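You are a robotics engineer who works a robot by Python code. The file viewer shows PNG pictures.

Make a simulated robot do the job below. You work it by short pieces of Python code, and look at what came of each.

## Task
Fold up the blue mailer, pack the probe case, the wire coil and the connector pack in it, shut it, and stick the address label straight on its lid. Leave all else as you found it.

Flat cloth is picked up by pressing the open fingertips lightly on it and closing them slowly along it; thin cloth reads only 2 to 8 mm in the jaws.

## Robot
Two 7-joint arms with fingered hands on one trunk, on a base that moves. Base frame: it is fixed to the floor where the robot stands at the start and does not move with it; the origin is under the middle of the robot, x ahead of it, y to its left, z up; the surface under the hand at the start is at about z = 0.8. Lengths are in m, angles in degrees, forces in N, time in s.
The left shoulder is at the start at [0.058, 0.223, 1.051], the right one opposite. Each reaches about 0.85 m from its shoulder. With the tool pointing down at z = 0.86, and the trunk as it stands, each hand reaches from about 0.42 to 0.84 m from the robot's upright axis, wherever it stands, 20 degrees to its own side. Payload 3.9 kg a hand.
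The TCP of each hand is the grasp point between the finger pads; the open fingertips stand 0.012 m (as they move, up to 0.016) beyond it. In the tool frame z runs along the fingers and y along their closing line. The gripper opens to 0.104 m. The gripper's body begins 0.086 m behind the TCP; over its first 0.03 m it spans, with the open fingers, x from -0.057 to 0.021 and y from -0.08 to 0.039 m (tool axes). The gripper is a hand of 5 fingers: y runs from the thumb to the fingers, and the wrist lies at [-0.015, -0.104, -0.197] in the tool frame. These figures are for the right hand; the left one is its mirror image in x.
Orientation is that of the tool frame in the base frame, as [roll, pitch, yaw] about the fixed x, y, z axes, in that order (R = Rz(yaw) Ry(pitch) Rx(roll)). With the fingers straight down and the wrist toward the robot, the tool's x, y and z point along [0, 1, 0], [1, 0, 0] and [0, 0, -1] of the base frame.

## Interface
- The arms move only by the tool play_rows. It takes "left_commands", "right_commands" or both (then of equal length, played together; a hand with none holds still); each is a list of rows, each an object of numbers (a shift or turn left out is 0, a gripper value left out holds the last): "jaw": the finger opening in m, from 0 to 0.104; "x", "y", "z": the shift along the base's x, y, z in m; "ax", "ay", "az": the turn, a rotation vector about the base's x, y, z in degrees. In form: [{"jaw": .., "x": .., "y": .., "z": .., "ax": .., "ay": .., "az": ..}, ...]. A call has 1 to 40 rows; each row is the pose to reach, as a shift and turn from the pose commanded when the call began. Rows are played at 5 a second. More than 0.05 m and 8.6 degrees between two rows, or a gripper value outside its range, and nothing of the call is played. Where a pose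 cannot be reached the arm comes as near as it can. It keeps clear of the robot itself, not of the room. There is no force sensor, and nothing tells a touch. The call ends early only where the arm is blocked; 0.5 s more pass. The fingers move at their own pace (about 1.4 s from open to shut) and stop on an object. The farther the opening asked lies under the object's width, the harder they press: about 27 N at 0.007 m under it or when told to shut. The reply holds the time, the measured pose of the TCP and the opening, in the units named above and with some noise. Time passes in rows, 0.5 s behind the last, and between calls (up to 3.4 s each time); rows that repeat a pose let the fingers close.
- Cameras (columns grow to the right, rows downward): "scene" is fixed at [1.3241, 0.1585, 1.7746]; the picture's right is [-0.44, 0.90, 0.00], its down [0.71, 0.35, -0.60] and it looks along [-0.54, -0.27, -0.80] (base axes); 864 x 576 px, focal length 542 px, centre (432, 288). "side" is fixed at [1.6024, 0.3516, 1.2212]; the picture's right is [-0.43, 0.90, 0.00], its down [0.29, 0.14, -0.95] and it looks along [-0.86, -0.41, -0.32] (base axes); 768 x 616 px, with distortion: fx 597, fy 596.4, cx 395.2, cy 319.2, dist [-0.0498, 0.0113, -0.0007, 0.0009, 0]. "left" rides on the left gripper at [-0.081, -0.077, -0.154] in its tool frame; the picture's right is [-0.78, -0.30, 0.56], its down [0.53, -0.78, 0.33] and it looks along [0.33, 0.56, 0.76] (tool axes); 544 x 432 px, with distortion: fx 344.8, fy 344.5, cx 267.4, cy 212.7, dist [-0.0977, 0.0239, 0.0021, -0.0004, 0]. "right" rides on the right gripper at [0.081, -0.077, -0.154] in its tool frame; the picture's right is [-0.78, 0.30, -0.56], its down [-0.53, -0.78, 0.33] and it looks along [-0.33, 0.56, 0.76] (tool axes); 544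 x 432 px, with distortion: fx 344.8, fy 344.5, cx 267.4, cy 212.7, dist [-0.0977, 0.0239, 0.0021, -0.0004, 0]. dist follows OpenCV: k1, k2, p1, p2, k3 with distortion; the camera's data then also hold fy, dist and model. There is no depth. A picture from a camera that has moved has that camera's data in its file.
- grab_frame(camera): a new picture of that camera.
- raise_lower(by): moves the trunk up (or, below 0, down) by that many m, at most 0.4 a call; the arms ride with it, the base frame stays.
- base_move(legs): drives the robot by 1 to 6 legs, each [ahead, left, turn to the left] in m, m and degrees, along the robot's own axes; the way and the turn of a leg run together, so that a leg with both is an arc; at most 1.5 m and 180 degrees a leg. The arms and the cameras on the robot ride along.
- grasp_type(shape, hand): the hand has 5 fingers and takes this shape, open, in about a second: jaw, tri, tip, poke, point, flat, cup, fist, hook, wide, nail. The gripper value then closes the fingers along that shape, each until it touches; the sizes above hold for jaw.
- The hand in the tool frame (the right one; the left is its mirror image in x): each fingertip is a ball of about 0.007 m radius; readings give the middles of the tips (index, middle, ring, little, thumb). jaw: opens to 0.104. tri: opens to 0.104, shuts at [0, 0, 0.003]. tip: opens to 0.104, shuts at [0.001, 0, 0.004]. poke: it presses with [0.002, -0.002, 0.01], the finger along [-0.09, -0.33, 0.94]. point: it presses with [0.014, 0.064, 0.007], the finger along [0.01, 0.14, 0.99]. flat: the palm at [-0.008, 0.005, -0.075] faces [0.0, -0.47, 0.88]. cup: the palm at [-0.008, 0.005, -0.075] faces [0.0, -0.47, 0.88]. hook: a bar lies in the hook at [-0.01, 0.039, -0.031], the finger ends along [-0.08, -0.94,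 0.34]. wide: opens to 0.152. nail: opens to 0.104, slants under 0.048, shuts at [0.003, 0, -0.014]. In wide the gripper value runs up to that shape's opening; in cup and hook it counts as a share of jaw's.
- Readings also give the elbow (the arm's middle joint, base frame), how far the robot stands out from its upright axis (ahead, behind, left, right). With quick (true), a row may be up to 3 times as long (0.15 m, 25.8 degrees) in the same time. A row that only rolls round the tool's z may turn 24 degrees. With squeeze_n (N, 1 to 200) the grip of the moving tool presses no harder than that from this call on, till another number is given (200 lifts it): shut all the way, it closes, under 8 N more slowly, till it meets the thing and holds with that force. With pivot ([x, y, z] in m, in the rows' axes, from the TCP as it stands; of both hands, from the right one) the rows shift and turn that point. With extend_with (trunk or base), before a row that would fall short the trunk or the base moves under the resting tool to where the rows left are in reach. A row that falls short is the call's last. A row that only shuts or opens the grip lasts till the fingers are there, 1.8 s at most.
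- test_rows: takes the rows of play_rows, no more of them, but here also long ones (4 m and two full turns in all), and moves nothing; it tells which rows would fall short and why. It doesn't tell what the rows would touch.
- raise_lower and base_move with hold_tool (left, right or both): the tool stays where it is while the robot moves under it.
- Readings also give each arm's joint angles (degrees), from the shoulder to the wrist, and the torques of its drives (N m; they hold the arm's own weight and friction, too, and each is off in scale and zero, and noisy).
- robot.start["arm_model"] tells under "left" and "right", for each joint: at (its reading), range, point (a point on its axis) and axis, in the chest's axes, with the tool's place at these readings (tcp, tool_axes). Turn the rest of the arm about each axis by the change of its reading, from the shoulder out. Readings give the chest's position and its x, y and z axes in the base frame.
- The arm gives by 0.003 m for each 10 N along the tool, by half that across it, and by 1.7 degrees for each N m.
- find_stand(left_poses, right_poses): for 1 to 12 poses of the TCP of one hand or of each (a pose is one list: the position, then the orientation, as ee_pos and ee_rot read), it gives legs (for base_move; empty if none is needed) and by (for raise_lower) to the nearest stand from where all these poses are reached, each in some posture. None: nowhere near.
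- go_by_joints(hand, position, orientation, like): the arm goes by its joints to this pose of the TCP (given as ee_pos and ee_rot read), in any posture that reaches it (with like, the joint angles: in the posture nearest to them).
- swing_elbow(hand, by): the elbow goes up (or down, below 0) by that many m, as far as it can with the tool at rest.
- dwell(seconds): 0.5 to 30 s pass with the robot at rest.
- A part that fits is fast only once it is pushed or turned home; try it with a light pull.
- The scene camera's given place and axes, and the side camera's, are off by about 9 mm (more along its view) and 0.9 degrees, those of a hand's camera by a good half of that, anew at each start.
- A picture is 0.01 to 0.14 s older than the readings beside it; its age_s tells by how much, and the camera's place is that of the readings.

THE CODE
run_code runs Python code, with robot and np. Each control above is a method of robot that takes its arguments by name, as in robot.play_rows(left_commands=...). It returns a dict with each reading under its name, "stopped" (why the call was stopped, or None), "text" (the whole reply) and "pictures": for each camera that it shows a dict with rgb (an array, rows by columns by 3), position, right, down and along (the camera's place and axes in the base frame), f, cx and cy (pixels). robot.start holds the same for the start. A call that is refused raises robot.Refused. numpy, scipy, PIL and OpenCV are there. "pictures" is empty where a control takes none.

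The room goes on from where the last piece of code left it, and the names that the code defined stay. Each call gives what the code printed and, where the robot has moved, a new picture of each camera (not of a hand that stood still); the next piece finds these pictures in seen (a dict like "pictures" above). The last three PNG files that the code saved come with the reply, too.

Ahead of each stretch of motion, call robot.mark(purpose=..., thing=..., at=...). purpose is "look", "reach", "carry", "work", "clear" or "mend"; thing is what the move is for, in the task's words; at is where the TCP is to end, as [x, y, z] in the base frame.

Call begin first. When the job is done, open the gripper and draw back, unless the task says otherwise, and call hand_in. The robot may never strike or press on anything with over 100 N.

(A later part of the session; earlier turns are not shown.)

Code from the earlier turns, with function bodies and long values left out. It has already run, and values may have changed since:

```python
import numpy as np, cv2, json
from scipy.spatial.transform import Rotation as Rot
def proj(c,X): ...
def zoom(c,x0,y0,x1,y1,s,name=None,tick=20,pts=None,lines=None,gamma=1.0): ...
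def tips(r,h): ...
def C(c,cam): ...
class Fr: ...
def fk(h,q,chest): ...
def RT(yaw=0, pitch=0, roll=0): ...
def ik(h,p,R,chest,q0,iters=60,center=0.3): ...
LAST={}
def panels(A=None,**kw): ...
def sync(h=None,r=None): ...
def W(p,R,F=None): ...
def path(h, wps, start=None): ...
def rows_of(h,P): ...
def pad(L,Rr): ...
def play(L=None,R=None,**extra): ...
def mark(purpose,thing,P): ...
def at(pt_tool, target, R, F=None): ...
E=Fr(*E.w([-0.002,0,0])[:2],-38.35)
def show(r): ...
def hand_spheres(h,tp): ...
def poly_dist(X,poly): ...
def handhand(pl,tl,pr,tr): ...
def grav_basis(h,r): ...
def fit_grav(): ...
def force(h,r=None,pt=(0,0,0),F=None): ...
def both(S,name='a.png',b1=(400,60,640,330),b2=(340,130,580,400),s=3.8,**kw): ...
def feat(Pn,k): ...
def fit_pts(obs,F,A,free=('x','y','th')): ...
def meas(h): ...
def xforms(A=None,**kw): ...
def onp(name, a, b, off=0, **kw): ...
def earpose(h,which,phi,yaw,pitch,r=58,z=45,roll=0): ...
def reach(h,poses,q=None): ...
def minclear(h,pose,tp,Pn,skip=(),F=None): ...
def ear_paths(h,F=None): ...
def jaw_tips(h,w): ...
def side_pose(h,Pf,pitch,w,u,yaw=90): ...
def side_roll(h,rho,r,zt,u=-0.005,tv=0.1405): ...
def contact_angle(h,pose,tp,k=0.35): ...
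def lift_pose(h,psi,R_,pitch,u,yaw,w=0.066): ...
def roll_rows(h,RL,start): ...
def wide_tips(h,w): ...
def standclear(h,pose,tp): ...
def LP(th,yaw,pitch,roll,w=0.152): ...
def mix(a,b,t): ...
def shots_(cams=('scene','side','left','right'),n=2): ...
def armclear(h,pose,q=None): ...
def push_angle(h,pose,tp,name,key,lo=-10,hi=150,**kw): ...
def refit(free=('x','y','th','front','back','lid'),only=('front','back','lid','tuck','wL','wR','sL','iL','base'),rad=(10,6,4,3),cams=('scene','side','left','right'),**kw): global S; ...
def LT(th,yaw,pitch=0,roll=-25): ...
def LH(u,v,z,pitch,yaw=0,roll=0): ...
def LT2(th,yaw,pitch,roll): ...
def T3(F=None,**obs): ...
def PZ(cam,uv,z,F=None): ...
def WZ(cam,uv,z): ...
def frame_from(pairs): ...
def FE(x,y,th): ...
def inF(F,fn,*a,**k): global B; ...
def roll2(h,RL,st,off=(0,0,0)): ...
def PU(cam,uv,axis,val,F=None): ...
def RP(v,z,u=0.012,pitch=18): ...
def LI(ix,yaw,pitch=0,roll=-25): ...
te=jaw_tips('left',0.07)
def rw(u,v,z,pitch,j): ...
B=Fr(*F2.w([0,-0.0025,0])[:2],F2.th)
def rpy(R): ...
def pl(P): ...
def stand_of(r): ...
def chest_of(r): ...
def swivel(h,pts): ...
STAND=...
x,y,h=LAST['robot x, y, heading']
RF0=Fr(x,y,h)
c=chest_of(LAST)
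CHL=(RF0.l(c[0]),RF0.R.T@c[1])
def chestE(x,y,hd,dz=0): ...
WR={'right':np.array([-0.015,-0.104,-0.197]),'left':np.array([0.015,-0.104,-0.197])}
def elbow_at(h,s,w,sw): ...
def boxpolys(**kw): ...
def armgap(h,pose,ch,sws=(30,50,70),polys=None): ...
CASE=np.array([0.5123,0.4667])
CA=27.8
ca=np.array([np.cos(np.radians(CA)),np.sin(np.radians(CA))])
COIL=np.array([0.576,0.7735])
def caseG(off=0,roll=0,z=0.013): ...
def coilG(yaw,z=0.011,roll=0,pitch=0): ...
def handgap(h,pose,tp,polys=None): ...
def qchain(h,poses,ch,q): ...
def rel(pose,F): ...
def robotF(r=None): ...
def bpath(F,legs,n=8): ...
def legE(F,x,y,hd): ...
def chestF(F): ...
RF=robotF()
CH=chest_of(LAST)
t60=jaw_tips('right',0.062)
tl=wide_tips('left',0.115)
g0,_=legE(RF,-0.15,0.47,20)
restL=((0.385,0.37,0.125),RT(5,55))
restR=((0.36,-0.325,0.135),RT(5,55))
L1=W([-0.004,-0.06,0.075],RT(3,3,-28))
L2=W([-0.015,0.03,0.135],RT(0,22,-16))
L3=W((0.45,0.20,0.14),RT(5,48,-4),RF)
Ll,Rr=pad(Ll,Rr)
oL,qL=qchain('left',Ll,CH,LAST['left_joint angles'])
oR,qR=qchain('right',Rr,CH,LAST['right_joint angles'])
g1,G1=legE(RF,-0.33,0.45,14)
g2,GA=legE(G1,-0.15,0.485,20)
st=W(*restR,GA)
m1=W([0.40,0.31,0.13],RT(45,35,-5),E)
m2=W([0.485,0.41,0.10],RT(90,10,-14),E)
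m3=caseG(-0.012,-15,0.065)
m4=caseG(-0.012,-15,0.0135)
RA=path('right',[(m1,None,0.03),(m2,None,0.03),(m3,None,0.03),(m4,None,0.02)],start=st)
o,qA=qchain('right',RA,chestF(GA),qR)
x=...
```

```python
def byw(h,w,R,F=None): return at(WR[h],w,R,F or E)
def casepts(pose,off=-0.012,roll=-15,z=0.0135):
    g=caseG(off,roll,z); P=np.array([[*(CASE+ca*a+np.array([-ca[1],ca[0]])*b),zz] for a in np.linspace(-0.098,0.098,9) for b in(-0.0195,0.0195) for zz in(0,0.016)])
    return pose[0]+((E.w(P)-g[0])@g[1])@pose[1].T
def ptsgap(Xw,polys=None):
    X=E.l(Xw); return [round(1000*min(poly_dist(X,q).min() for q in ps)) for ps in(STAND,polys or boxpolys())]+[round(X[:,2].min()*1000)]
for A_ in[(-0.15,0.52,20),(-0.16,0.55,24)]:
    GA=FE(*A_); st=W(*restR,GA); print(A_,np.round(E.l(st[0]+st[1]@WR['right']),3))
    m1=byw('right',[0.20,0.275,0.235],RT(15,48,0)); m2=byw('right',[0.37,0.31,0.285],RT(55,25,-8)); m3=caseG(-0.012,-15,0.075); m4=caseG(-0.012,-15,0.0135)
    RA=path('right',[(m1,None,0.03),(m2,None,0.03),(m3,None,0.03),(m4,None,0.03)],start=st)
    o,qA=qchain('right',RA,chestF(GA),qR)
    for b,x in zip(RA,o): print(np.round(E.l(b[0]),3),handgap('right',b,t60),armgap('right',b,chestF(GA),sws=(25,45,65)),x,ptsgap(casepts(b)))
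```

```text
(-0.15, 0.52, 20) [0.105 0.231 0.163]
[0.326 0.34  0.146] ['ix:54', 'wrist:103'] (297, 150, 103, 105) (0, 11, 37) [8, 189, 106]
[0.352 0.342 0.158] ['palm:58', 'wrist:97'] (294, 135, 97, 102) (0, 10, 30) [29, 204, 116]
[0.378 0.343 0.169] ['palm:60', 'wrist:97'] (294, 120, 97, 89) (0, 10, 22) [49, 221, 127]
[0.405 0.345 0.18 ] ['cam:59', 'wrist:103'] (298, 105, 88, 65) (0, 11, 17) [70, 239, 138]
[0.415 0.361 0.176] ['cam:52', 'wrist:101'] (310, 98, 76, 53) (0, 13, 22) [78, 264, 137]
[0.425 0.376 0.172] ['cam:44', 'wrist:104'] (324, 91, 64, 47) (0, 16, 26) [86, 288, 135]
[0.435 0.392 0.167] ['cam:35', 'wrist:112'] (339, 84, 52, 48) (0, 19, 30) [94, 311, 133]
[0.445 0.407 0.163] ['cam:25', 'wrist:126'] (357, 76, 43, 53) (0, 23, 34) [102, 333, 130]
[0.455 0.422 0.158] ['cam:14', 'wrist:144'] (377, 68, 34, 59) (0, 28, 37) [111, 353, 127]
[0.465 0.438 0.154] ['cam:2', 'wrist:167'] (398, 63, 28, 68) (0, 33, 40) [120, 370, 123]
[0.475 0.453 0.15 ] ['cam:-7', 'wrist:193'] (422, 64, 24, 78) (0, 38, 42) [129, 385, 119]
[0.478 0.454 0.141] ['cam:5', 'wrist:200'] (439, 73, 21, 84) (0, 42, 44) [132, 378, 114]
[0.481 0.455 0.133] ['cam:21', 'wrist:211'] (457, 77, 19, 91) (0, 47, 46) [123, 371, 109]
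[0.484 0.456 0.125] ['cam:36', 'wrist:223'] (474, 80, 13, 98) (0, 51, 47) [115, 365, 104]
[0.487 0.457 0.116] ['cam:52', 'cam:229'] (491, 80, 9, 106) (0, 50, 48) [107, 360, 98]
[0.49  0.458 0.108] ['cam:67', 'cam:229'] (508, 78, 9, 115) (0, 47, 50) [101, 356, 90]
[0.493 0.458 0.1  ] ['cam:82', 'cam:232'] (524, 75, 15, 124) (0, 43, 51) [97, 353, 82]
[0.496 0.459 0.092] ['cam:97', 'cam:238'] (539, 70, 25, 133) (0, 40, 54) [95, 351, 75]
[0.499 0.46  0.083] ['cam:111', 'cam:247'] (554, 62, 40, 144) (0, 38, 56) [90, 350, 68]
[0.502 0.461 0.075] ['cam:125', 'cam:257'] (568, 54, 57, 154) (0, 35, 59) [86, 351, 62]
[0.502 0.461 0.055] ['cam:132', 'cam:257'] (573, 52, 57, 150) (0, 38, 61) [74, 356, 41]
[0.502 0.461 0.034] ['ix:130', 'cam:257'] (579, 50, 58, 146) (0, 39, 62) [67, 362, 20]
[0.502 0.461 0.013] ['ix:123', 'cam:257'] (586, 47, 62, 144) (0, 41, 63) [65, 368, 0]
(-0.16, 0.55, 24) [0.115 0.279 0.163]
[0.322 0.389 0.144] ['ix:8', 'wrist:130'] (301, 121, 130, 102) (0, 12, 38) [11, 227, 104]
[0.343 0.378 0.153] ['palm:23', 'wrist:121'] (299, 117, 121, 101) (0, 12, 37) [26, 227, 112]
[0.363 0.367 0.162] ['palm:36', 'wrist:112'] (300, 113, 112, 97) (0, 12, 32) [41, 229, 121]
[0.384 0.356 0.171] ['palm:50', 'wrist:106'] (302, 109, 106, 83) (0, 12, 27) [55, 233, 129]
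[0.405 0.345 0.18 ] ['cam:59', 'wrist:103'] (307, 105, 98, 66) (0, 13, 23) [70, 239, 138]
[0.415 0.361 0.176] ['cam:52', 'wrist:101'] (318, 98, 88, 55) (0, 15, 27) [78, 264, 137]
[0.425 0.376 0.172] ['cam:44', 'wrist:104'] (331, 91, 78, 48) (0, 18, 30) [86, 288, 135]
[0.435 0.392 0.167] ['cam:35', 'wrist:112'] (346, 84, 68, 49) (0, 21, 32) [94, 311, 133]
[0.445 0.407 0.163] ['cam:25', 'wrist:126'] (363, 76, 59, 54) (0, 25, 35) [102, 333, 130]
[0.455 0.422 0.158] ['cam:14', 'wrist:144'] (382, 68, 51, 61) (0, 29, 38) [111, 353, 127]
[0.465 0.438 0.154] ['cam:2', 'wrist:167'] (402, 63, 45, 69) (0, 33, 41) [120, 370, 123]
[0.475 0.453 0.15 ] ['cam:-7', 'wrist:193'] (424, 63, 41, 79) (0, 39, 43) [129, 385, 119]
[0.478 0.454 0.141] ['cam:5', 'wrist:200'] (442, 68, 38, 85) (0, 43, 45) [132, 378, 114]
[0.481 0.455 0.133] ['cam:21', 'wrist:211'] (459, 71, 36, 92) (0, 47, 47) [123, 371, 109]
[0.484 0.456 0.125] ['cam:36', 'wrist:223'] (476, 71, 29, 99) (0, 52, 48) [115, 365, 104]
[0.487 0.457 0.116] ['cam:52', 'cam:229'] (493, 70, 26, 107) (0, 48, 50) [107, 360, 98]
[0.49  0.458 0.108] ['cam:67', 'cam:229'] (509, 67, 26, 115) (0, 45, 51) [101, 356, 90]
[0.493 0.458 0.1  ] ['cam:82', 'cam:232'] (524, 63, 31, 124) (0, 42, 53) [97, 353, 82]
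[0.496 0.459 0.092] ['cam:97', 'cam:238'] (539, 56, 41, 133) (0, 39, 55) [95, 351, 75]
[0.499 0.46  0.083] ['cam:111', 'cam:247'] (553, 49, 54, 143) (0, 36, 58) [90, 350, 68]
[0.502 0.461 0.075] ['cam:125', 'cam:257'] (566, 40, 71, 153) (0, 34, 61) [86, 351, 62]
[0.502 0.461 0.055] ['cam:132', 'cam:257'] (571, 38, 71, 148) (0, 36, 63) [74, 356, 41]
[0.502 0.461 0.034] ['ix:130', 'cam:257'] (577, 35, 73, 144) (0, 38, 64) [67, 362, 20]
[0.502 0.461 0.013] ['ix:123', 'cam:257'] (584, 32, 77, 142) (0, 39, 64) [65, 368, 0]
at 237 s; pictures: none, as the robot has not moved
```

```python
A_=(-0.15,0.51,20); B_=(-0.18,0.84,-25)
GA=FE(*A_); GB=FE(*B_)
m4=caseG(-0.012,-15,0.0135); m3=caseG(-0.012,-15,0.08)
wr=E.l(m4[0]+m4[1]@WR['right']); print(wr)
topR=byw('right',[wr[0]-0.01,wr[1]-0.012,0.49],RT(85,22,-22)); print(E.l(topR[0]))
midR=byw('right',[wr[0],wr[1]-0.008,0.37],RT(105,8,-18))
hiR=rel(topR,GA); print(hiR[0])
def coilW(yaw,z=0.0115,pitch=0): return W([*COIL,z],RT(yaw,pitch,0),E)
c4=coilW(-30); wl=E.l(c4[0]+c4[1]@WR['left']); print(wl)
topL=byw('left',[wl[0]-0.07,wl[1]+0.03,0.445],RT(-30,35,0)); hiL=rel(topL,GB); print(hiL[0])
L1=W([-0.004,-0.06,0.075],RT(3,3,-28)); L2=W([-0.015,0.04,0.15],RT(0,18,-16)); L3=W([0.0,0.20,0.26],RT(-8,30,-4))
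Ll=path('left',[(L1,None,0.025),(L2,None,0.035),(L3,0.09,0.04),(W(*hiL,RF),0.115,0.04)])
Rr=path('right',[(W([-0.015,-0.21,0.20],RT(80,20,-8)),0.062,0.025),(W(*hiR,RF),0.062,0.025)])
Ll,Rr=pad(Ll,Rr)
oL,qL=qchain('left',Ll,CH,LAST['left_joint angles']); oR,qR=qchain('right',Rr,CH,LAST['right_joint angles'])
for a,b,x,y in zip(Ll,Rr,oL,oR): print(handgap('left',a,wide_tips('left',a[2] or 0.07)),armgap('left',a,CH),x,handgap('right',b,t60),armgap('right',b,CH)[::2],y,handhand(a,te,b,t60))
print(np.round(qL),np.round(qR))
g0,_=legE(RF,*A_); g1,_=legE(GA,*B_); print(g0,g1)
for G in bpath(RF,[g0,g1],8):
    print(np.round(E.l(G.o)[:2],2),handgap('left',W(*hiL,G),tl),armgap('left',W(*hiL,G),chestF(G)),handgap('right',W(*hiR,G),t60),armgap('right',W(*hiR,G),chestF(G)),ptsgap(casepts(W(*hiR,G))))
RA=path('right',[(midR,None,0.035),(m3,None,0.035),(m4,None,0.03)],start=topR)
o,qA=qchain('right',RA,chestF(GA),qR)
for b,x in zip(RA,o): print(np.round(E.l(b[0]),3),handgap('right',b,t60),armgap('right',b,chestF(GA),sws=(25,45,65)),x,ptsgap(casepts(b)))
LB=path('left',[(coilW(-30,0.09,4),None,0.035),(c4,None,0.03)],start=topL)
o,qB=qchain('left',LB,chestF(GB),qL)
for b,x in zip(LB,o): print(np.round(E.l(b[0]),3),handgap('left',b,tl),armgap('left',b,chestF(GB),sws=(25,45,65)),x)
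```

```text
[0.51790339 0.35208454 0.20766967]
[0.56250929 0.506182   0.35114817]
[ 0.66823389 -0.24728028  0.35114817]
[0.49343336 0.83849038 0.2085    ]
[0.73098067 0.24862701 0.343279  ]
['palm:445', 'mid:21'] (489, 253, 82, 106) (0, 27, 41) ['mid:583', 'lit:36'] (560, 141) (0, 24, 56) Lpalm-Rmid:70
['palm:438', 'mid:22'] (475, 248, 92, 106) (0, 28, 42) ['mid:599', 'litT:40'] (550, 166) (0, 27, 59) Lcam-Rix:84
['palm:431', 'mid:22'] (463, 245, 101, 106) (0, 29, 44) ['mid:615', 'litT:42'] (541, 192) (0, 29, 60) Lcam-Rix:96
['lit:415', 'mid:26'] (438, 239, 115, 105) (0, 31, 45) ['mid:631', 'litT:49'] (533, 217) (0, 30, 59) Lcam-Rix:122
['lit:400', 'mid:31'] (414, 235, 129, 104) (0, 26, 46) ['mid:633', 'ringT:47'] (532, 225) (0, 32, 57) Lcam-Rix:151
['lit:386', 'mid:36'] (391, 233, 143, 104) (0, 21, 46) ['mid:635', 'ringT:48'] (532, 234) (0, 34, 55) Lcam-Rix:181
['lit:371', 'mid:40'] (368, 231, 156, 105) (0, 16, 43) ['mid:638', 'midT:56'] (533, 243) (0, 36, 54) Lcam-Rix:212
['litT:343', 'mid:32'] (341, 232, 174, 106) (0, 16, 40) ['mid:640', 'mid:59'] (534, 252) (0, 37, 52) Lcam-Rix:249
['litT:320', 'mid:30'] (316, 236, 194, 109) (0, 14, 36) ['mid:643', 'ix:63'] (536, 256) (0, 39, 51) Lix-Rix:283
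['litT:298', 'midT:31'] (292, 242, 214, 112) (0, 10, 32) ['mid:645', 'ixT:70'] (538, 258) (0, 41, 50) Lix-Rix:315
['litT:277', 'midT:47'] (271, 249, 236, 116) (0, 5, 29) ['ix:648', 'ixT:83'] (541, 261) (0, 43, 49) Lix-Rix:348
['litT:259', 'ixT:73'] (253, 257, 257, 121) (0, 2, 28) ['ix:651', 'ixT:100'] (545, 264) (0, 45, 48) Lcam-Rcam:381
['litT:239', 'ixT:74'] (282, 254, 234, 121) (0, 8, 30) ['ix:651', 'ixT:100'] (545, 264) (0, 45, 48) Lix-Rix:379
['litT:222', 'thT:75'] (313, 248, 214, 125) (0, 14, 33) ['ix:651', 'ixT:100'] (545, 264) (0, 45, 48) Lcam-Rix:372
['litT:211', 'thT:65'] (346, 243, 199, 131) (0, 21, 36) ['ix:651', 'ixT:100'] (545, 264) (0, 45, 48) Lcam-Rix:364
['lit:206', 'thT:76'] (380, 240, 189, 141) (0, 29, 38) ['ix:651', 'ixT:100'] (545, 264) (0, 45, 48) Lcam-Rix:360
['palm:203', 'thT:102'] (415, 240, 185, 155) (0, 37, 39) ['ix:651', 'ixT:100'] (545, 264) (0, 45, 48) Lcam-Rix:359
['thT:198', 'cam:126'] (451, 225, 188, 172) (0, 46, 39) ['ix:651', 'ixT:100'] (545, 264) (0, 45, 48) Lcam-Rix:362
['thT:190', 'cam:134'] (488, 206, 198, 193) (0, 54, 39) ['ix:651', 'ixT:100'] (545, 264) (0, 45, 48) Lcam-Rix:368
[ 61.  31. -28.  89.  26. -61.  22.] [ 73.  42. -36.  71.  96. -70. -60.]
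[0.2687318933808056, 0.48307891119137214, 22.449999999999996] [-0.04552699414665038, 0.3369716732552877, -45.0]
[-0.31  0.05] ['thT:111', 'cam:198'] (488, 159, 259, 193) ['ix:562', 'th:97'] (545, 720, 180, 255) [553, 18, 320]
[-0.27  0.12] ['thT:76', 'cam:275'] (488, 133, 325, 193) ['ix:476', 'cam:103'] (545, 633, 106, 255) [462, 64, 320]
[-0.25  0.18] ['th:104', 'cam:343'] (488, 112, 399, 193) ['ix:394', 'cam:98'] (545, 544, 55, 255) [374, 113, 320]
[-0.22  0.24] ['th:131', 'cam:418'] (488, 95, 476, 193) ['ix:322', 'cam:115'] (545, 455, 25, 255) [291, 161, 320]
[-0.2   0.31] ['wrist:133', 'cam:499'] (488, 80, 556, 193) ['ix:264', 'cam:147'] (545, 368, -3, 255) [217, 230, 320]
[-0.18  0.37] ['wrist:136', 'cam:582'] (488, 69, 613, 193) ['ix:235', 'cam:207'] (545, 282, -24, 255) [168, 296, 320]
[-0.16  0.44] ['wrist:144', 'cam:667'] (488, 82, 668, 193) ['cam:205', 'cam:284'] (545, 194, 26, 255) [161, 372, 320]
[-0.15  0.51] ['cam:173', 'cam:752'] (488, 139, 720, 193) ['cam:178', 'cam:363'] (545, 105, 104, 255) [187, 454, 320]
[-0.17  0.55] ['cam:179', 'cam:746'] (488, 137, 750, 193) ['cam:166', 'cam:336'] (545, 123, 104, 255) [161, 424, 320]
[-0.18  0.59] ['cam:185', 'cam:738'] (488, 135, 778, 193) ['cam:160', 'wrist:309'] (545, 140, 113, 255) [135, 394, 320]
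[-0.19  0.63] ['cam:191', 'cam:730'] (488, 134, 801, 193) ['cam:159', 'wrist:276'] (545, 156, 134, 255) [108, 366, 320]
[-0.2   0.67] ['cam:197', 'cam:720'] (488, 135, 794, 193) ['th:149', 'wrist:250'] (545, 174, 165, 255) [83, 341, 320]
[-0.2   0.71] ['cam:201', 'cam:709'] (488, 137, 786, 193) ['thT:130', 'wrist:231'] (545, 194, 199, 255) [65, 318, 320]
[-0.2   0.76] ['cam:205', 'cam:697'] (488, 140, 776, 193) ['thT:116', 'wrist:222'] (545, 215, 215, 255) [59, 295, 320]
[-0.19  0.8 ] ['cam:207', 'cam:685'] (488, 144, 765, 193) ['ixT:110', 'wrist:223'] (545, 237, 223, 256) [69, 268, 320]
[-0.18  0.84] ['cam:209', 'cam:671'] (488, 150, 752, 193) ['ixT:101', 'thT:222'] (545, 260, 235, 260) [78, 238, 320]
[0.555 0.501 0.32 ] ['cam:161', 'cam:344'] (545, 90, 95, 235) (0, 43, 50) [171, 435, 290]
[0.547 0.496 0.288] ['cam:145', 'cam:327'] (545, 89, 86, 222) (0, 42, 52) [159, 418, 260]
[0.54  0.491 0.257] ['cam:131', 'cam:311'] (546, 86, 77, 211) (0, 41, 54) [151, 402, 231]
[0.532 0.486 0.225] ['cam:121', 'cam:298'] (548, 79, 70, 199) (0, 40, 56) [147, 389, 202]
[0.524 0.481 0.194] ['cam:113', 'cam:286'] (551, 73, 65, 189) (0, 39, 58) [149, 378, 173]
[0.519 0.476 0.165] ['cam:110', 'cam:276'] (554, 68, 60, 179) (0, 39, 60) [155, 369, 146]
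[0.513 0.471 0.137] ['cam:111', 'cam:267'] (557, 64, 58, 171) (0, 39, 62) [142, 361, 119]
[0.507 0.466 0.108] ['cam:115', 'cam:261'] (562, 61, 57, 163) (0, 39, 64) [115, 354, 93]
[0.502 0.461 0.08 ] ['cam:123', 'cam:257'] (567, 58, 55, 156) (0, 39, 65) [90, 350, 67]
[0.502 0.461 0.058] ['cam:131', 'cam:257'] (572, 56, 53, 151) (0, 40, 66) [76, 355, 44]
[0.502 0.461 0.036] ['ix:131', 'cam:257'] (579, 54, 54, 147) (0, 41, 65) [67, 361, 22]
[0.502 0.461 0.013] ['ix:123', 'cam:257'] (586, 51, 58, 144) (0, 42, 64) [65, 368, 0]
[0.586 0.759 0.312] ['cam:197', 'cam:665'] (492, 135, 746, 177) (0, 54, 41)
[0.585 0.761 0.28 ] ['cam:187', 'cam:659'] (497, 132, 741, 170) (0, 53, 42)
[0.583 0.763 0.248] ['cam:180', 'cam:654'] (504, 129, 736, 164) (0, 53, 44)
[0.582 0.765 0.217] ['cam:174', 'cam:648'] (513, 126, 730, 159) (0, 53, 45)
[0.58  0.767 0.185] ['cam:171', 'cam:644'] (523, 124, 726, 155) (0, 53, 46)
[0.579 0.769 0.153] ['cam:171', 'cam:640'] (535, 122, 721, 153) (0, 53, 47)
[0.577 0.771 0.122] ['cam:175', 'cam:636'] (549, 121, 717, 152) (0, 52, 48)
[0.576 0.774 0.09 ] ['cam:182', 'cam:634'] (564, 119, 714, 153) (0, 51, 49)
[0.576 0.774 0.064] ['cam:188', 'cam:632'] (574, 118, 711, 151) (0, 50, 49)
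[0.576 0.774 0.038] ['cam:196', 'cam:631'] (585, 116, 709, 151) (0, 48, 50)
[0.576 0.774 0.011] ['cam:206', 'cam:631'] (596, 110, 708, 154) (0, 46, 50)
at 237 s; pictures: none, as the robot has not moved
```

```python
L1=W([-0.004,-0.06,0.075],RT(3,3,-28)); L2=W([-0.005,0.06,0.14],RT(0,10,-16)); L3=W([0.035,0.255,0.175],RT(-8,14,-3))
Ll=path('left',[(L1,None,0.025),(L2,None,0.04),(L3,0.09,0.045),(W(*hiL,RF),0.115,0.04)])
Rr=path('right',[(W([-0.015,-0.21,0.20],RT(80,20,-8)),0.062,0.022),(W(*hiR,RF),0.062,0.02)])
Ll,Rr=pad(Ll,Rr)
oL,qL=qchain('left',Ll,CH,LAST['left_joint angles']); oR,qR=qchain('right',Rr,CH,LAST['right_joint angles'])
for a,b,x,y in zip(Ll,Rr,oL,oR): print(handgap('left',a,wide_tips('left',a[2] or 0.07)),armgap('left',a,CH),x,handgap('right',b,t60),armgap('right',b,CH)[::2],y,handhand(a,te,b,t60))
g0,G0=legE(RF,-0.32,0.42,17); g1,_=legE(G0,*A_); print(g0,g1)
for G in bpath(RF,[g0,g1],6):
    print(np.round(E.l(G.o)[:2],2),handgap('left',W(*hiL,G),tl),armgap('left',W(*hiL,G),chestF(G)),handgap('right',W(*hiR,G),t60),armgap('right',W(*hiR,G),chestF(G)))
r=robot.test_rows(left_commands=rows_of('left',Ll),right_commands=rows_of('right',Rr)); print(r['text'])
```

```text
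['palm:445', 'mid:21'] (489, 253, 82, 106) (0, 27, 41) ['mid:580', 'lit:35'] (562, 136) (0, 24, 56) Lpalm-Rmid:66
['palm:438', 'mid:22'] (475, 248, 92, 106) (0, 28, 42) ['mid:593', 'lit:39'] (554, 156) (0, 27, 59) Lcam-Rix:83
['palm:431', 'mid:22'] (463, 245, 101, 106) (0, 29, 44) ['mid:606', 'litT:41'] (546, 177) (0, 29, 60) Lcam-Rix:95
['lit:409', 'mid:23'] (439, 237, 113, 105) (0, 32, 46) ['mid:618', 'litT:43'] (539, 197) (0, 30, 60) Lcam-Rix:119
['lit:387', 'mid:24'] (415, 233, 127, 105) (0, 28, 49) ['mid:631', 'litT:49'] (533, 217) (0, 31, 59) Lcam-Rix:146
['lit:366', 'mid:25'] (393, 231, 142, 105) (0, 24, 53) ['mid:633', 'litT:48'] (532, 224) (0, 32, 57) Lcam-Rix:173
['lit:346', 'mid:25'] (371, 232, 159, 106) (0, 20, 58) ['mid:635', 'ringT:46'] (532, 231) (0, 33, 56) Lcam-Rix:200
['lit:309', 'mid:13'] (353, 238, 171, 109) (0, 22, 65) ['mid:636', 'ringT:51'] (533, 238) (0, 34, 55) Lcam-Rix:234
['litT:273', 'mid:5'] (338, 246, 175, 114) (0, 19, 72) ['mid:638', 'midT:58'] (533, 245) (0, 36, 53) Lcam-Rix:270
['litT:237', 'mid:-3'] (326, 255, 184, 121) (0, 17, 76) ['mid:640', 'mid:59'] (534, 252) (0, 37, 52) Lcam-Rix:306
['litT:203', 'ixT:11'] (318, 267, 195, 129) (0, 15, 80) ['mid:642', 'ix:63'] (536, 255) (0, 39, 51) Lcam-Rix:344
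['litT:168', 'ix:48'] (314, 281, 207, 138) (0, 14, 83) ['mid:644', 'ix:67'] (537, 257) (0, 40, 50) Lcam-Rix:382
['litT:165', 'ix:60'] (332, 268, 200, 132) (0, 18, 82) ['ix:647', 'ixT:75'] (539, 259) (0, 42, 50) Lcam-Rix:382
['litT:163', 'thT:82'] (351, 257, 196, 130) (0, 22, 81) ['ix:648', 'ixT:86'] (542, 262) (0, 43, 49) Lcam-Rix:382
['lit:162', 'thT:70'] (371, 249, 192, 132) (0, 27, 80) ['ix:651', 'ixT:100'] (545, 264) (0, 45, 48) Lcam-Rix:382
['lit:164', 'thT:72'] (393, 244, 188, 138) (0, 31, 79) ['ix:651', 'ixT:100'] (545, 264) (0, 45, 48) Lcam-Rix:376
['lit:171', 'thT:87'] (415, 237, 186, 148) (0, 37, 77) ['ix:651', 'ixT:100'] (545, 264) (0, 45, 48) Lcam-Rix:371
['palm:179', 'thT:111'] (439, 225, 187, 160) (0, 42, 76) ['ix:651', 'ixT:100'] (545, 264) (0, 45, 48) Lcam-Rix:368
['thT:188', 'cam:125'] (463, 215, 191, 175) (0, 49, 75) ['ix:651', 'ixT:100'] (545, 264) (0, 45, 48) Lcam-Rix:367
['thT:190', 'cam:134'] (488, 206, 198, 193) (0, 55, 73) ['ix:651', 'ixT:100'] (545, 264) (0, 45, 48) Lcam-Rix:368
[0.07468960326032649, 0.4210906747539344, 19.449999999999996] [0.18979412019174005, 0.031410925374871744, 3.0]
[-0.33  0.06] ['thT:90', 'cam:210'] (488, 171, 275, 194) ['ix:546', 'thT:74'] (545, 709, 178, 255)
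[-0.32  0.14] ['thT:45', 'cam:291'] (488, 161, 354, 195) ['ix:441', 'th:86'] (545, 609, 114, 255)
[-0.31  0.21] ['thT:53', 'cam:370'] (488, 155, 439, 197) ['ix:338', 'cam:102'] (545, 511, 86, 255)
[-0.31  0.28] ['thT:57', 'cam:457'] (488, 153, 529, 202) ['ixT:239', 'cam:98'] (545, 415, 67, 255)
[-0.31  0.35] ['thT:57', 'cam:548'] (488, 155, 621, 210) ['ixT:153', 'cam:138'] (545, 323, 60, 255)
[-0.32  0.42] ['thT:62', 'cam:642'] (488, 165, 715, 222) ['ixT:112', 'wrist:212'] (545, 238, 103, 255)
[-0.29  0.43] ['thT:88', 'cam:658'] (488, 157, 729, 212) ['thT:128', 'cam:236'] (545, 216, 88, 255)
[-0.26  0.45] ['th:116', 'cam:674'] (488, 147, 732, 204) ['thT:147', 'cam:258'] (545, 196, 74, 255)
[-0.23  0.46] ['cam:143', 'cam:692'] (488, 140, 729, 198) ['cam:169', 'cam:284'] (545, 175, 69, 255)
[-0.21  0.48] ['cam:148', 'cam:711'] (488, 137, 726, 194) ['cam:166', 'cam:310'] (545, 155, 74, 255)
[-0.18  0.49] ['cam:159', 'cam:731'] (488, 137, 722, 193) ['cam:169', 'cam:335'] (545, 132, 87, 255)
[-0.15  0.51] ['cam:173', 'cam:752'] (488, 139, 720, 193) ['cam:178', 'cam:363'] (545, 105, 104, 255)
every row is in reach
left fingertips at the last pose, as now bent (base frame): [[0.726, -0.158, 1.164], [0.738, -0.146, 1.164], [0.749, -0.133, 1.167], [0.755, -0.118, 1.178], [0.682, -0.103, 1.116]]
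right fingertips at the last pose, as now bent (base frame): [[0.353, -0.447, 1.155], [0.359, -0.461, 1.161], [0.363, -0.474, 1.171], [0.366, -0.483, 1.188], [0.314, -0.477, 1.14]]
at 237 s; pictures: scene, side
```

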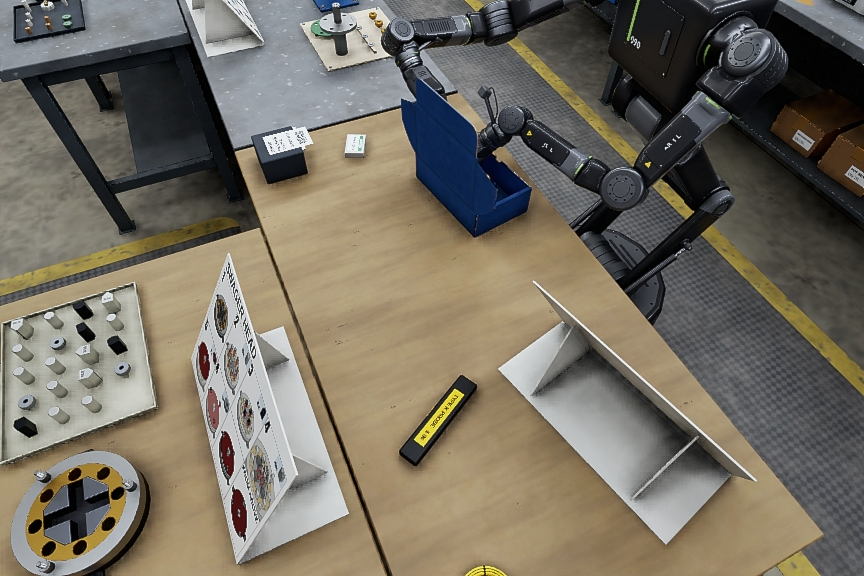

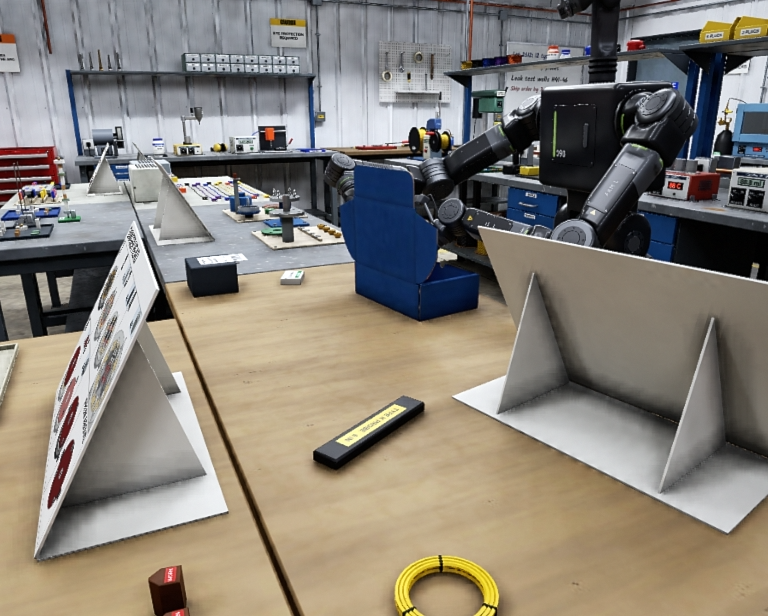

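```python
L1=W([-0.006,-0.06,0.078],RT(3,3,-28)); L2=W([-0.012,0.06,0.145],RT(0,10,-16)); L3=W([0.0,0.265,0.175],RT(-8,12,-3))
Ll=path('left',[(L1,None,0.025),(L2,None,0.04),(L3,None,0.045),(W(*hiL,RF),0.115,0.04)])
Rr=path('right',[(W([-0.015,-0.21,0.20],RT(80,20,-8)),0.062,0.022),(W(*hiR,RF),0.062,0.02)])
Ll,Rr=pad(Ll,Rr)
oL,qL=qchain('left',Ll,CH,LAST['left_joint angles'])
g=[int(handgap('left',a,wide_tips('left',a[2] or 0.07))[1].split(':')[1]) for a in Ll]; print(g,[x[1] for x in oL])
assert min(g)>15
mark('clear','blue mailer',Rr)
r=play(L=Ll,R=Rr)
assert not r['stopped']
RF=robotF(); g0,G0=legE(RF,-0.32,0.42,17); g1,_=legE(G0,*A_)
mark('reach','probe case',m4)
r=robot.base_move(legs=[g0,g1]); show(r); print(r['text'][:300])
sync(); RF=robotF(); print(np.round(E.l(RF.o),4),RF.th-E.th); CH=chest_of(LAST)
for h in('left','right'): print(h,swivel(h,fk(h,LAST[h+'_joint angles'],CH)[2]),np.round(E.l(np.array(LAST[h+'_elbow'])),3))
```

```text
[22, 23, 24, 26, 28, 30, 32, 30, 27, 26, 41, 69, 55, 71, 84, 77, 86, 108, 127, 134] [27, 28, 29, 31, 26, 22, 19, 20, 16, 12, 10, 8, 12, 17, 22, 28, 34, 40, 48, 55]
t 242.5 stopped None
  left B [258.8 251.6 343.9] rot [145.4, 0.2, 44.1] w 0.1146 wide q [70.0, 42.6, -47.4, 89.8, 32.9, -53.1, 36.5] tq [16.54, 3.09, 8.57, 2.06, -0.41, 0.8, -0.21]
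  right B [ 114.9 -227.5  352.1] rot [158.1, 22.2, 114.0] w 0.0616 jaw q [69.8, 37.2, -26.1, 72.5, 86.8, -75.5, -58.9] tq [14.99, 4.02, 5.6, 4.22, 0.73, 1.15, 0.05]
    left off cmd (B, mm) [-2.7  3.6  0.6] deg 0.5
    right off cmd (B, mm) [4.6 1.  1. ] deg 0.3
t 247.3 stopped None
  left B [ 408.2 1026.   345.6] rot [145.0, 0.2, 67.0] w 0.1146 wide q [72.8, 37.1, -50.4, 76.9, 34.7, -47.7, 32.1] tq [18.01, 2.44, 8.17, 2.53, -0.47, 0.77, -0.17]
  right B [461.1 530.  349.1] rot [158.2, 22.0, 136.8] w 0.0616 jaw q [74.8, 31.2, -28.2, 56.5, 85.5, -75.6, -66.9] tq [16.04, 3.19, 4.91, 5.33, 0.76, 1.08, 0.11]
time: 247.3
left_ee_pos: [1.2246, 0.4676, 1.1456]
left_ee_rot: [145.0, 0.2, 67.0]
left_grip_width: 0.1146
left_shape: wide
left_fingertips: [[-0.0061, 0.0643, 0.0005], [0.0115, 0.0651, 0.0012], [0.0271, 0.0654, -0.0031], [0.0434, 0.0617, -0.023], [0.0001, -0.0649, -0.0015]]
left_joint angles: [72.8,
[-0.1579  0.514   0.    ] 20.450000000000003
left (np.float64(57.93611685558993), np.float64(0.5185203727884036), np.float64(0.17983043254836958)) [-0.042  0.993  0.336]
right (np.float64(36.4783328558432), np.float64(0.5739297286665885), np.float64(0.13117627753824287)) [0.253 0.257 0.345]
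at 247 s; pictures: scene, right, left, side
```

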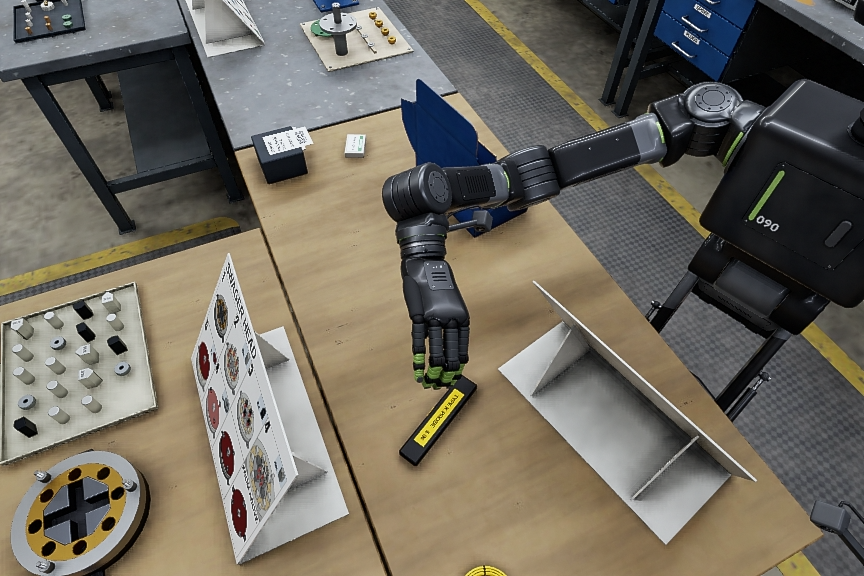

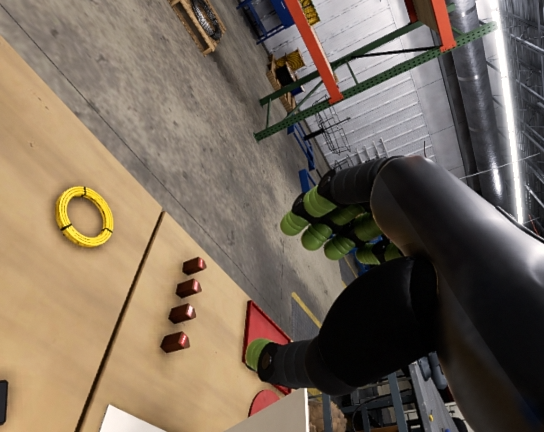

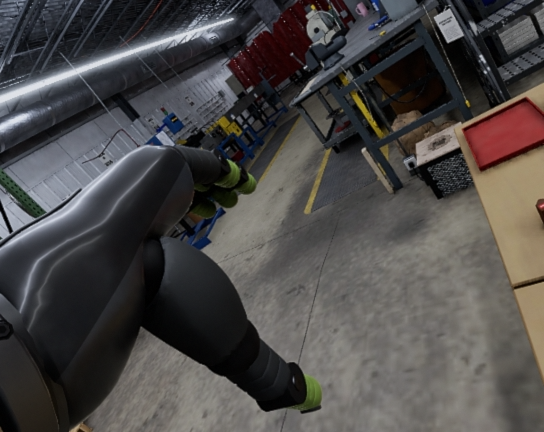

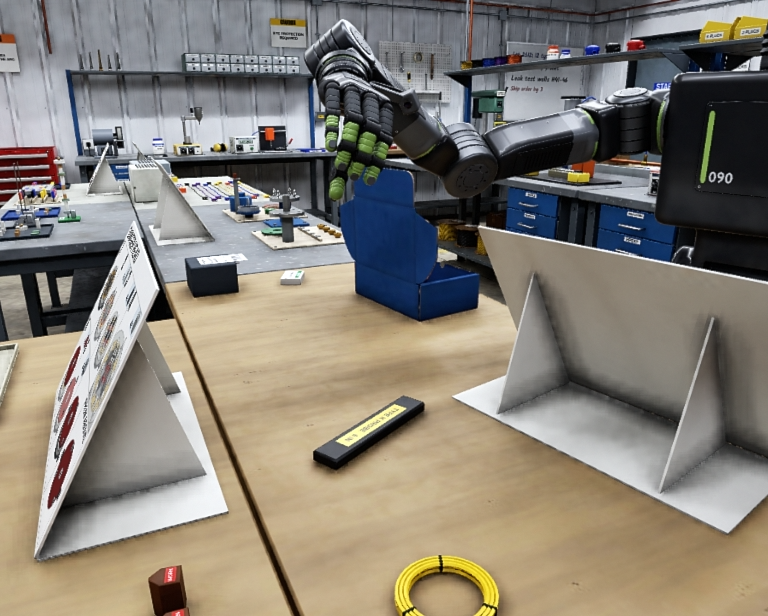

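```python
print(RF.l(CH[0]),np.round(RF.R.T@CH[1],3),LAST['trunk travel left (down, up)'])
for off,roll in[(-0.012,-15),(-0.018,-18)]:
    m4=caseG(off,roll,0.0138); m3=caseG(off,roll,0.075); wr=E.l(m4[0]+m4[1]@WR['right']); midR=byw('right',[wr[0],wr[1]-0.004,0.37],RT(105,8,-19))
    RA=path('right',[(midR,None,0.035),(m3,None,0.035),(m4,None,0.03)])
    o,qA=qchain('right',RA,CH,LAST['right_joint angles'])
    for b,x in list(zip(RA,o))[::2]+[(RA[-1],o[-1])]: print(np.round(E.l(b[0]),3),handgap('right',b,t60),armgap('right',b,CH,sws=(25,45,65)),x)
    print(robot.test_rows(right_commands=rows_of('right',RA))['text'])
```

```text
[-0.02111601  0.00095614  0.4095    ] [[ 1.     0.002  0.02 ]
 [-0.002  1.    -0.   ]
 [-0.02   0.     1.   ]] [-0.324, 0.067]
[0.553 0.512 0.318] ['cam:156', 'cam:349'] (591, 98, 139, 277) (0, 38, 39)
[0.54  0.499 0.256] ['cam:127', 'cam:316'] (594, 86, 123, 255) (0, 37, 46)
[0.527 0.486 0.194] ['cam:112', 'cam:289'] (599, 70, 115, 238) (0, 36, 52)
[0.514 0.473 0.135] ['cam:110', 'cam:269'] (605, 54, 109, 221) (0, 35, 57)
[0.502 0.461 0.075] ['cam:125', 'cam:257'] (614, 42, 113, 211) (0, 35, 61)
[0.502 0.461 0.034] ['ix:130', 'cam:257'] (625, 34, 130, 178) (0, 31, 59)
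[0.502 0.461 0.014] ['ix:123', 'cam:257'] (631, 24, 168, 158) (0, 26, 58)
every row is in reach
right fingertips at the last pose, as now bent (base frame): [[0.939, 0.041, 0.81], [0.955, 0.038, 0.815], [0.969, 0.037, 0.823], [0.981, 0.037, 0.838], [0.93, -0.035, 0.813]]
[0.55  0.511 0.318] ['cam:154', 'cam:347'] (588, 99, 135, 273) (0, 38, 40)
[0.531 0.494 0.256] ['cam:123', 'cam:308'] (585, 87, 110, 245) (0, 37, 47)
[0.513 0.478 0.194] ['cam:104', 'cam:275'] (585, 73, 92, 220) (0, 36, 54)
[0.505 0.468 0.135] ['cam:104', 'cam:255'] (591, 60, 86, 201) (0, 37, 58)
[0.496 0.458 0.075] ['cam:122', 'cam:245'] (601, 51, 85, 188) (0, 38, 61)
[0.496 0.458 0.034] ['ix:123', 'cam:245'] (612, 45, 93, 176) (0, 40, 60)
[0.496 0.458 0.014] ['ix:116', 'cam:245'] (618, 41, 102, 156) (0, 36, 58)
every row is in reach
right fingertips at the last pose, as now bent (base frame): [[0.933, 0.042, 0.81], [0.949, 0.039, 0.815], [0.963, 0.038, 0.824], [0.974, 0.038, 0.84], [0.924, -0.034, 0.813]]
at 247 s; pictures: scene, side
```

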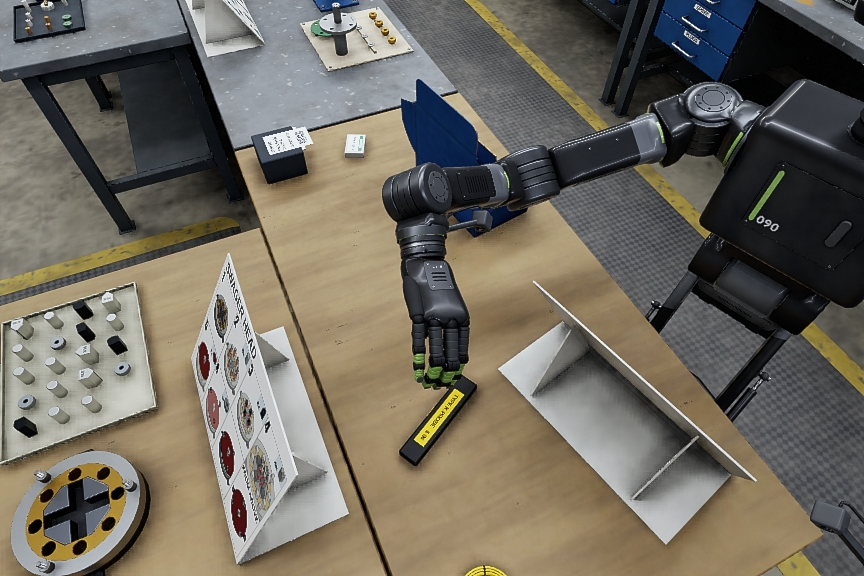

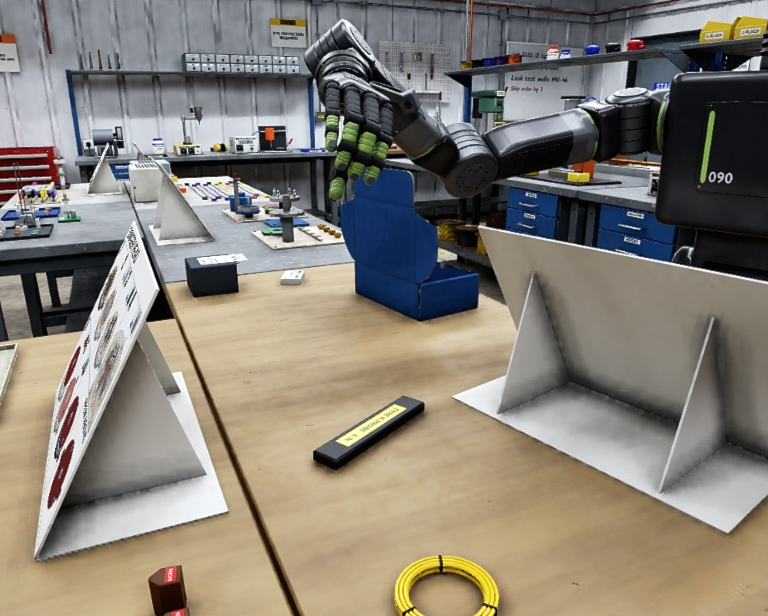

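```python
OFF,ROLL=-0.016,-16
m4=caseG(OFF,ROLL,0.0138); m3=caseG(OFF,ROLL,0.05); wr=E.l(m4[0]+m4[1]@WR['right']); midR=byw('right',[wr[0],wr[1]-0.006,0.37],RT(105,8,-19))
RA=path('right',[(midR,None,0.04),(m3,None,0.035)])
mark('reach','probe case',m4)
r=play(R=RA); CH=chest_of(LAST); print(RF.l(CH[0]),np.round(E.l(np.array(LAST['right_elbow'])),3))
S=shots_(); cs={k:C(S[k],k) for k in S}
n_=np.array([-ca[1],ca[0]]); P=E.w(np.array([[*(CASE+ca*a+n_*b),0.016] for a,b in[(-.098,-.0195),(-.098,.0195),(.098,.0195),(.098,-.0195),(-.098,-.0195)]]))
zoom(S['right'],0,100,544,432,2.6,'a.png',lines=[proj(cs['right'],np.vstack([np.linspace(a,b,8) for a,b in zip(P[:-1],P[1:])]))],pts=proj(cs['right'],tips(LAST,'right')));
print(np.round(E.l(tips(LAST,'right'))*1000,1))
```

```text
t 250.4 stopped None
  left B [ 408.1 1026.3  345.3] rot [145.0, 0.2, 67.0] w 0.1146 wide q [72.7, 37.0, -50.5, 76.8, 34.7, -47.7, 32.1] tq [18.6, 1.85, 8.11, 2.4, -0.42, 0.84, -0.2]
  right B [390.8 478.5  52. ] rot [-179.9, 15.9, 169.5] w 0.0616 jaw q [56.8, 30.1, -36.8, 44.6, 85.2, -81.7, -105.5] tq [15.05, 5.6, 4.7, 5.63, 0.89, 0.07, 0.1]
    right off cmd (B, mm) [-1.8 -0.8  2. ] deg 0.1
[-0.0212419   0.00102056  0.4104    ] [0.218 0.253 0.263]
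[[475.  490.5  46.7]
 [488.7 497.2  50.5]
 [502.  505.2  59. ]
 [510.1 511.5  74.5]
 [515.4 423.9  50. ]]
at 250 s; pictures: scene, right, side, a.png
```

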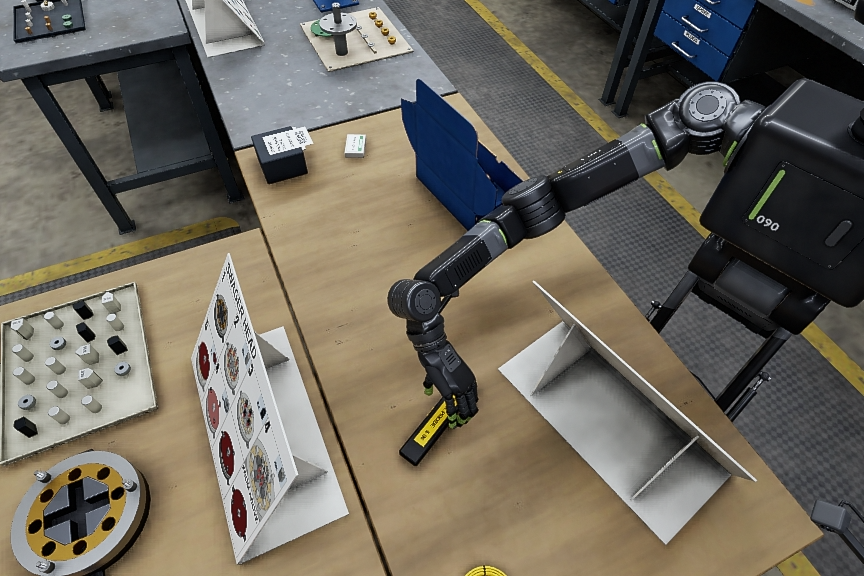

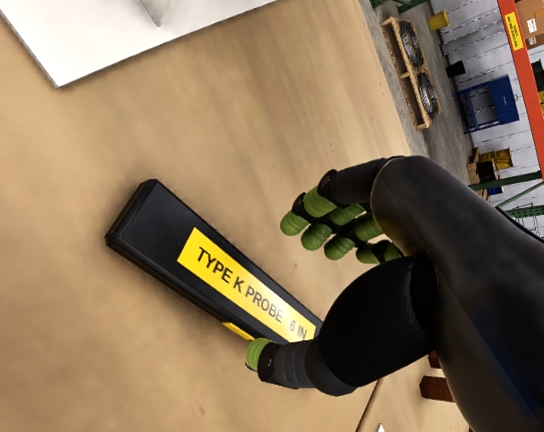

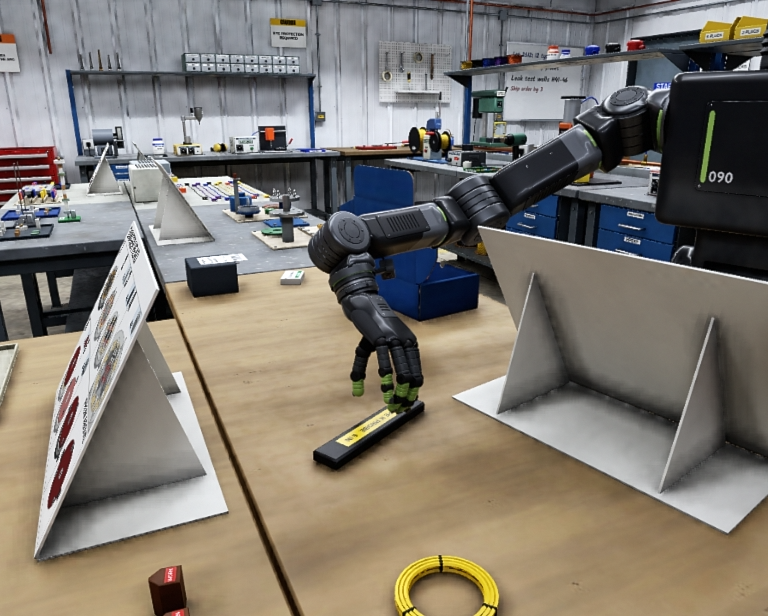

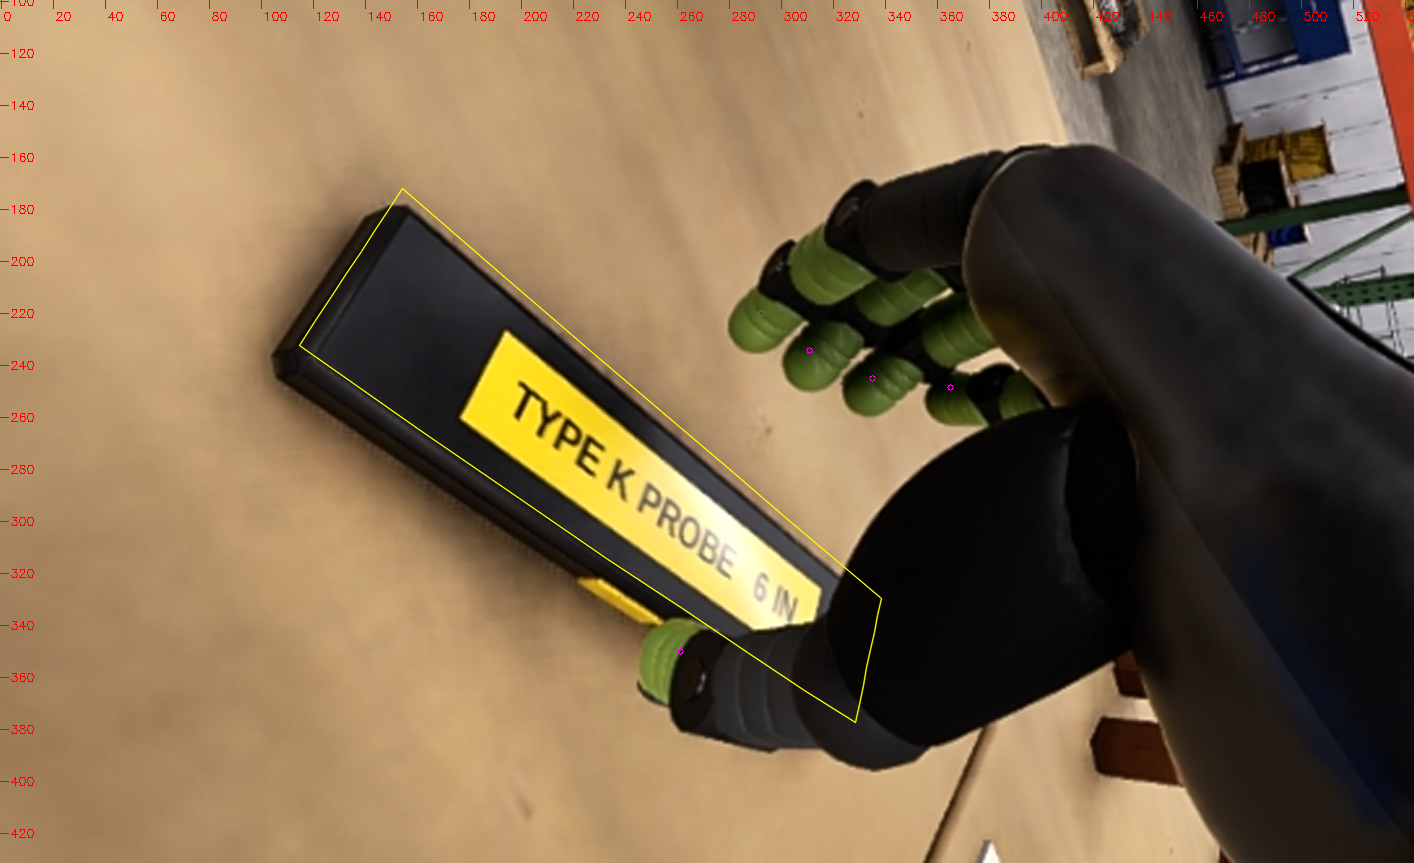

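```python
g=(caseG(OFF,ROLL,0.0118)[0]+E.R@np.array([*(-n_*0.001+ca*0.0015),0]),m4[1])
RA=path('right',[(caseG(OFF,ROLL,0.022),0.056,0.015),(g,0.056,0.006),(g,0.056,0.01),(g,0.0,0.01),(g,0.0,0.01)])
r=play(R=RA); print(force('right',F=E)); print(np.round(E.l(tips(LAST,'right'))*1000,1))
w=LAST['right_grip_width']; assert 0.033<w<0.045,w
GRAB_R=meas('right')
topR=byw('right',[wr[0]-0.005,wr[1]-0.012,0.495],RT(88,20,-22))
RA=path('right',[(caseG(OFF,ROLL,0.03),None,0.009),(caseG(OFF,ROLL,0.09),None,0.03),(midR,None,0.04),(topR,None,0.04)])
mark('carry','probe case',B.w([0.035,0,0.02])[None])
r=play(R=RA); print(np.round(E.l(tips(LAST,'right'))*1000,1))
```

```text
t 253.1 stopped None
  left B [ 408.4 1026.3  344.3] rot [145.0, 0.3, 67.0] w 0.1146 wide q [72.7, 37.0, -50.5, 76.7, 34.7, -47.6, 32.0] tq [18.67, 1.42, 8.02, 1.92, -0.36, 0.87, -0.22]
  right B [391.3 477.3  14.3] rot [179.8, 16.0, 169.4] w 0.0371 jaw q [56.6, 27.0, -36.5, 36.1, 84.7, -79.3, -112.1] tq [14.3, 5.05, 3.05, 3.43, 0.07, 0.29, -0.02]
    right off cmd (B, mm) [-3.  -1.6  2.5] deg 0.2
(array([ 1.9,  0. , -7.6]), 1.5)
[[482.3 475.    8.7]
 [495.7 484.7  14.6]
 [510.6 488.7  21.5]
 [519.8 493.   37.5]
 [512.7 430.7  11.2]]
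t 256.8 stopped None
  left B [ 406.1 1027.3  344.2] rot [145.0, 0.2, 67.0] w 0.1146 wide q [72.8, 37.1, -50.4, 76.9, 34.7, -47.8, 32.1] tq [18.47, 2.04, 8.14, 2.11, -0.38, 0.85, -0.21]
  right B [452.4 510.5 353.7] rot [159.9, 22.0, 139.9] w 0.0301 jaw q [75.4, 32.4, -26.5, 56.0, 86.0, -80.3, -69.3] tq [16.62, 3.43, 4.68, 5.55, 0.96, 1.19, 0.07]
    right off cmd (B, mm) [-1.4 -1.6  3. ] deg 0.3
[[547.8 521.3 355.1]
 [562.  520.8 361.4]
 [576.1 515.4 370. ]
 [586.9 511.7 386.6]
 [557.7 473.1 342.7]]
at 257 s; pictures: scene, right, side
```

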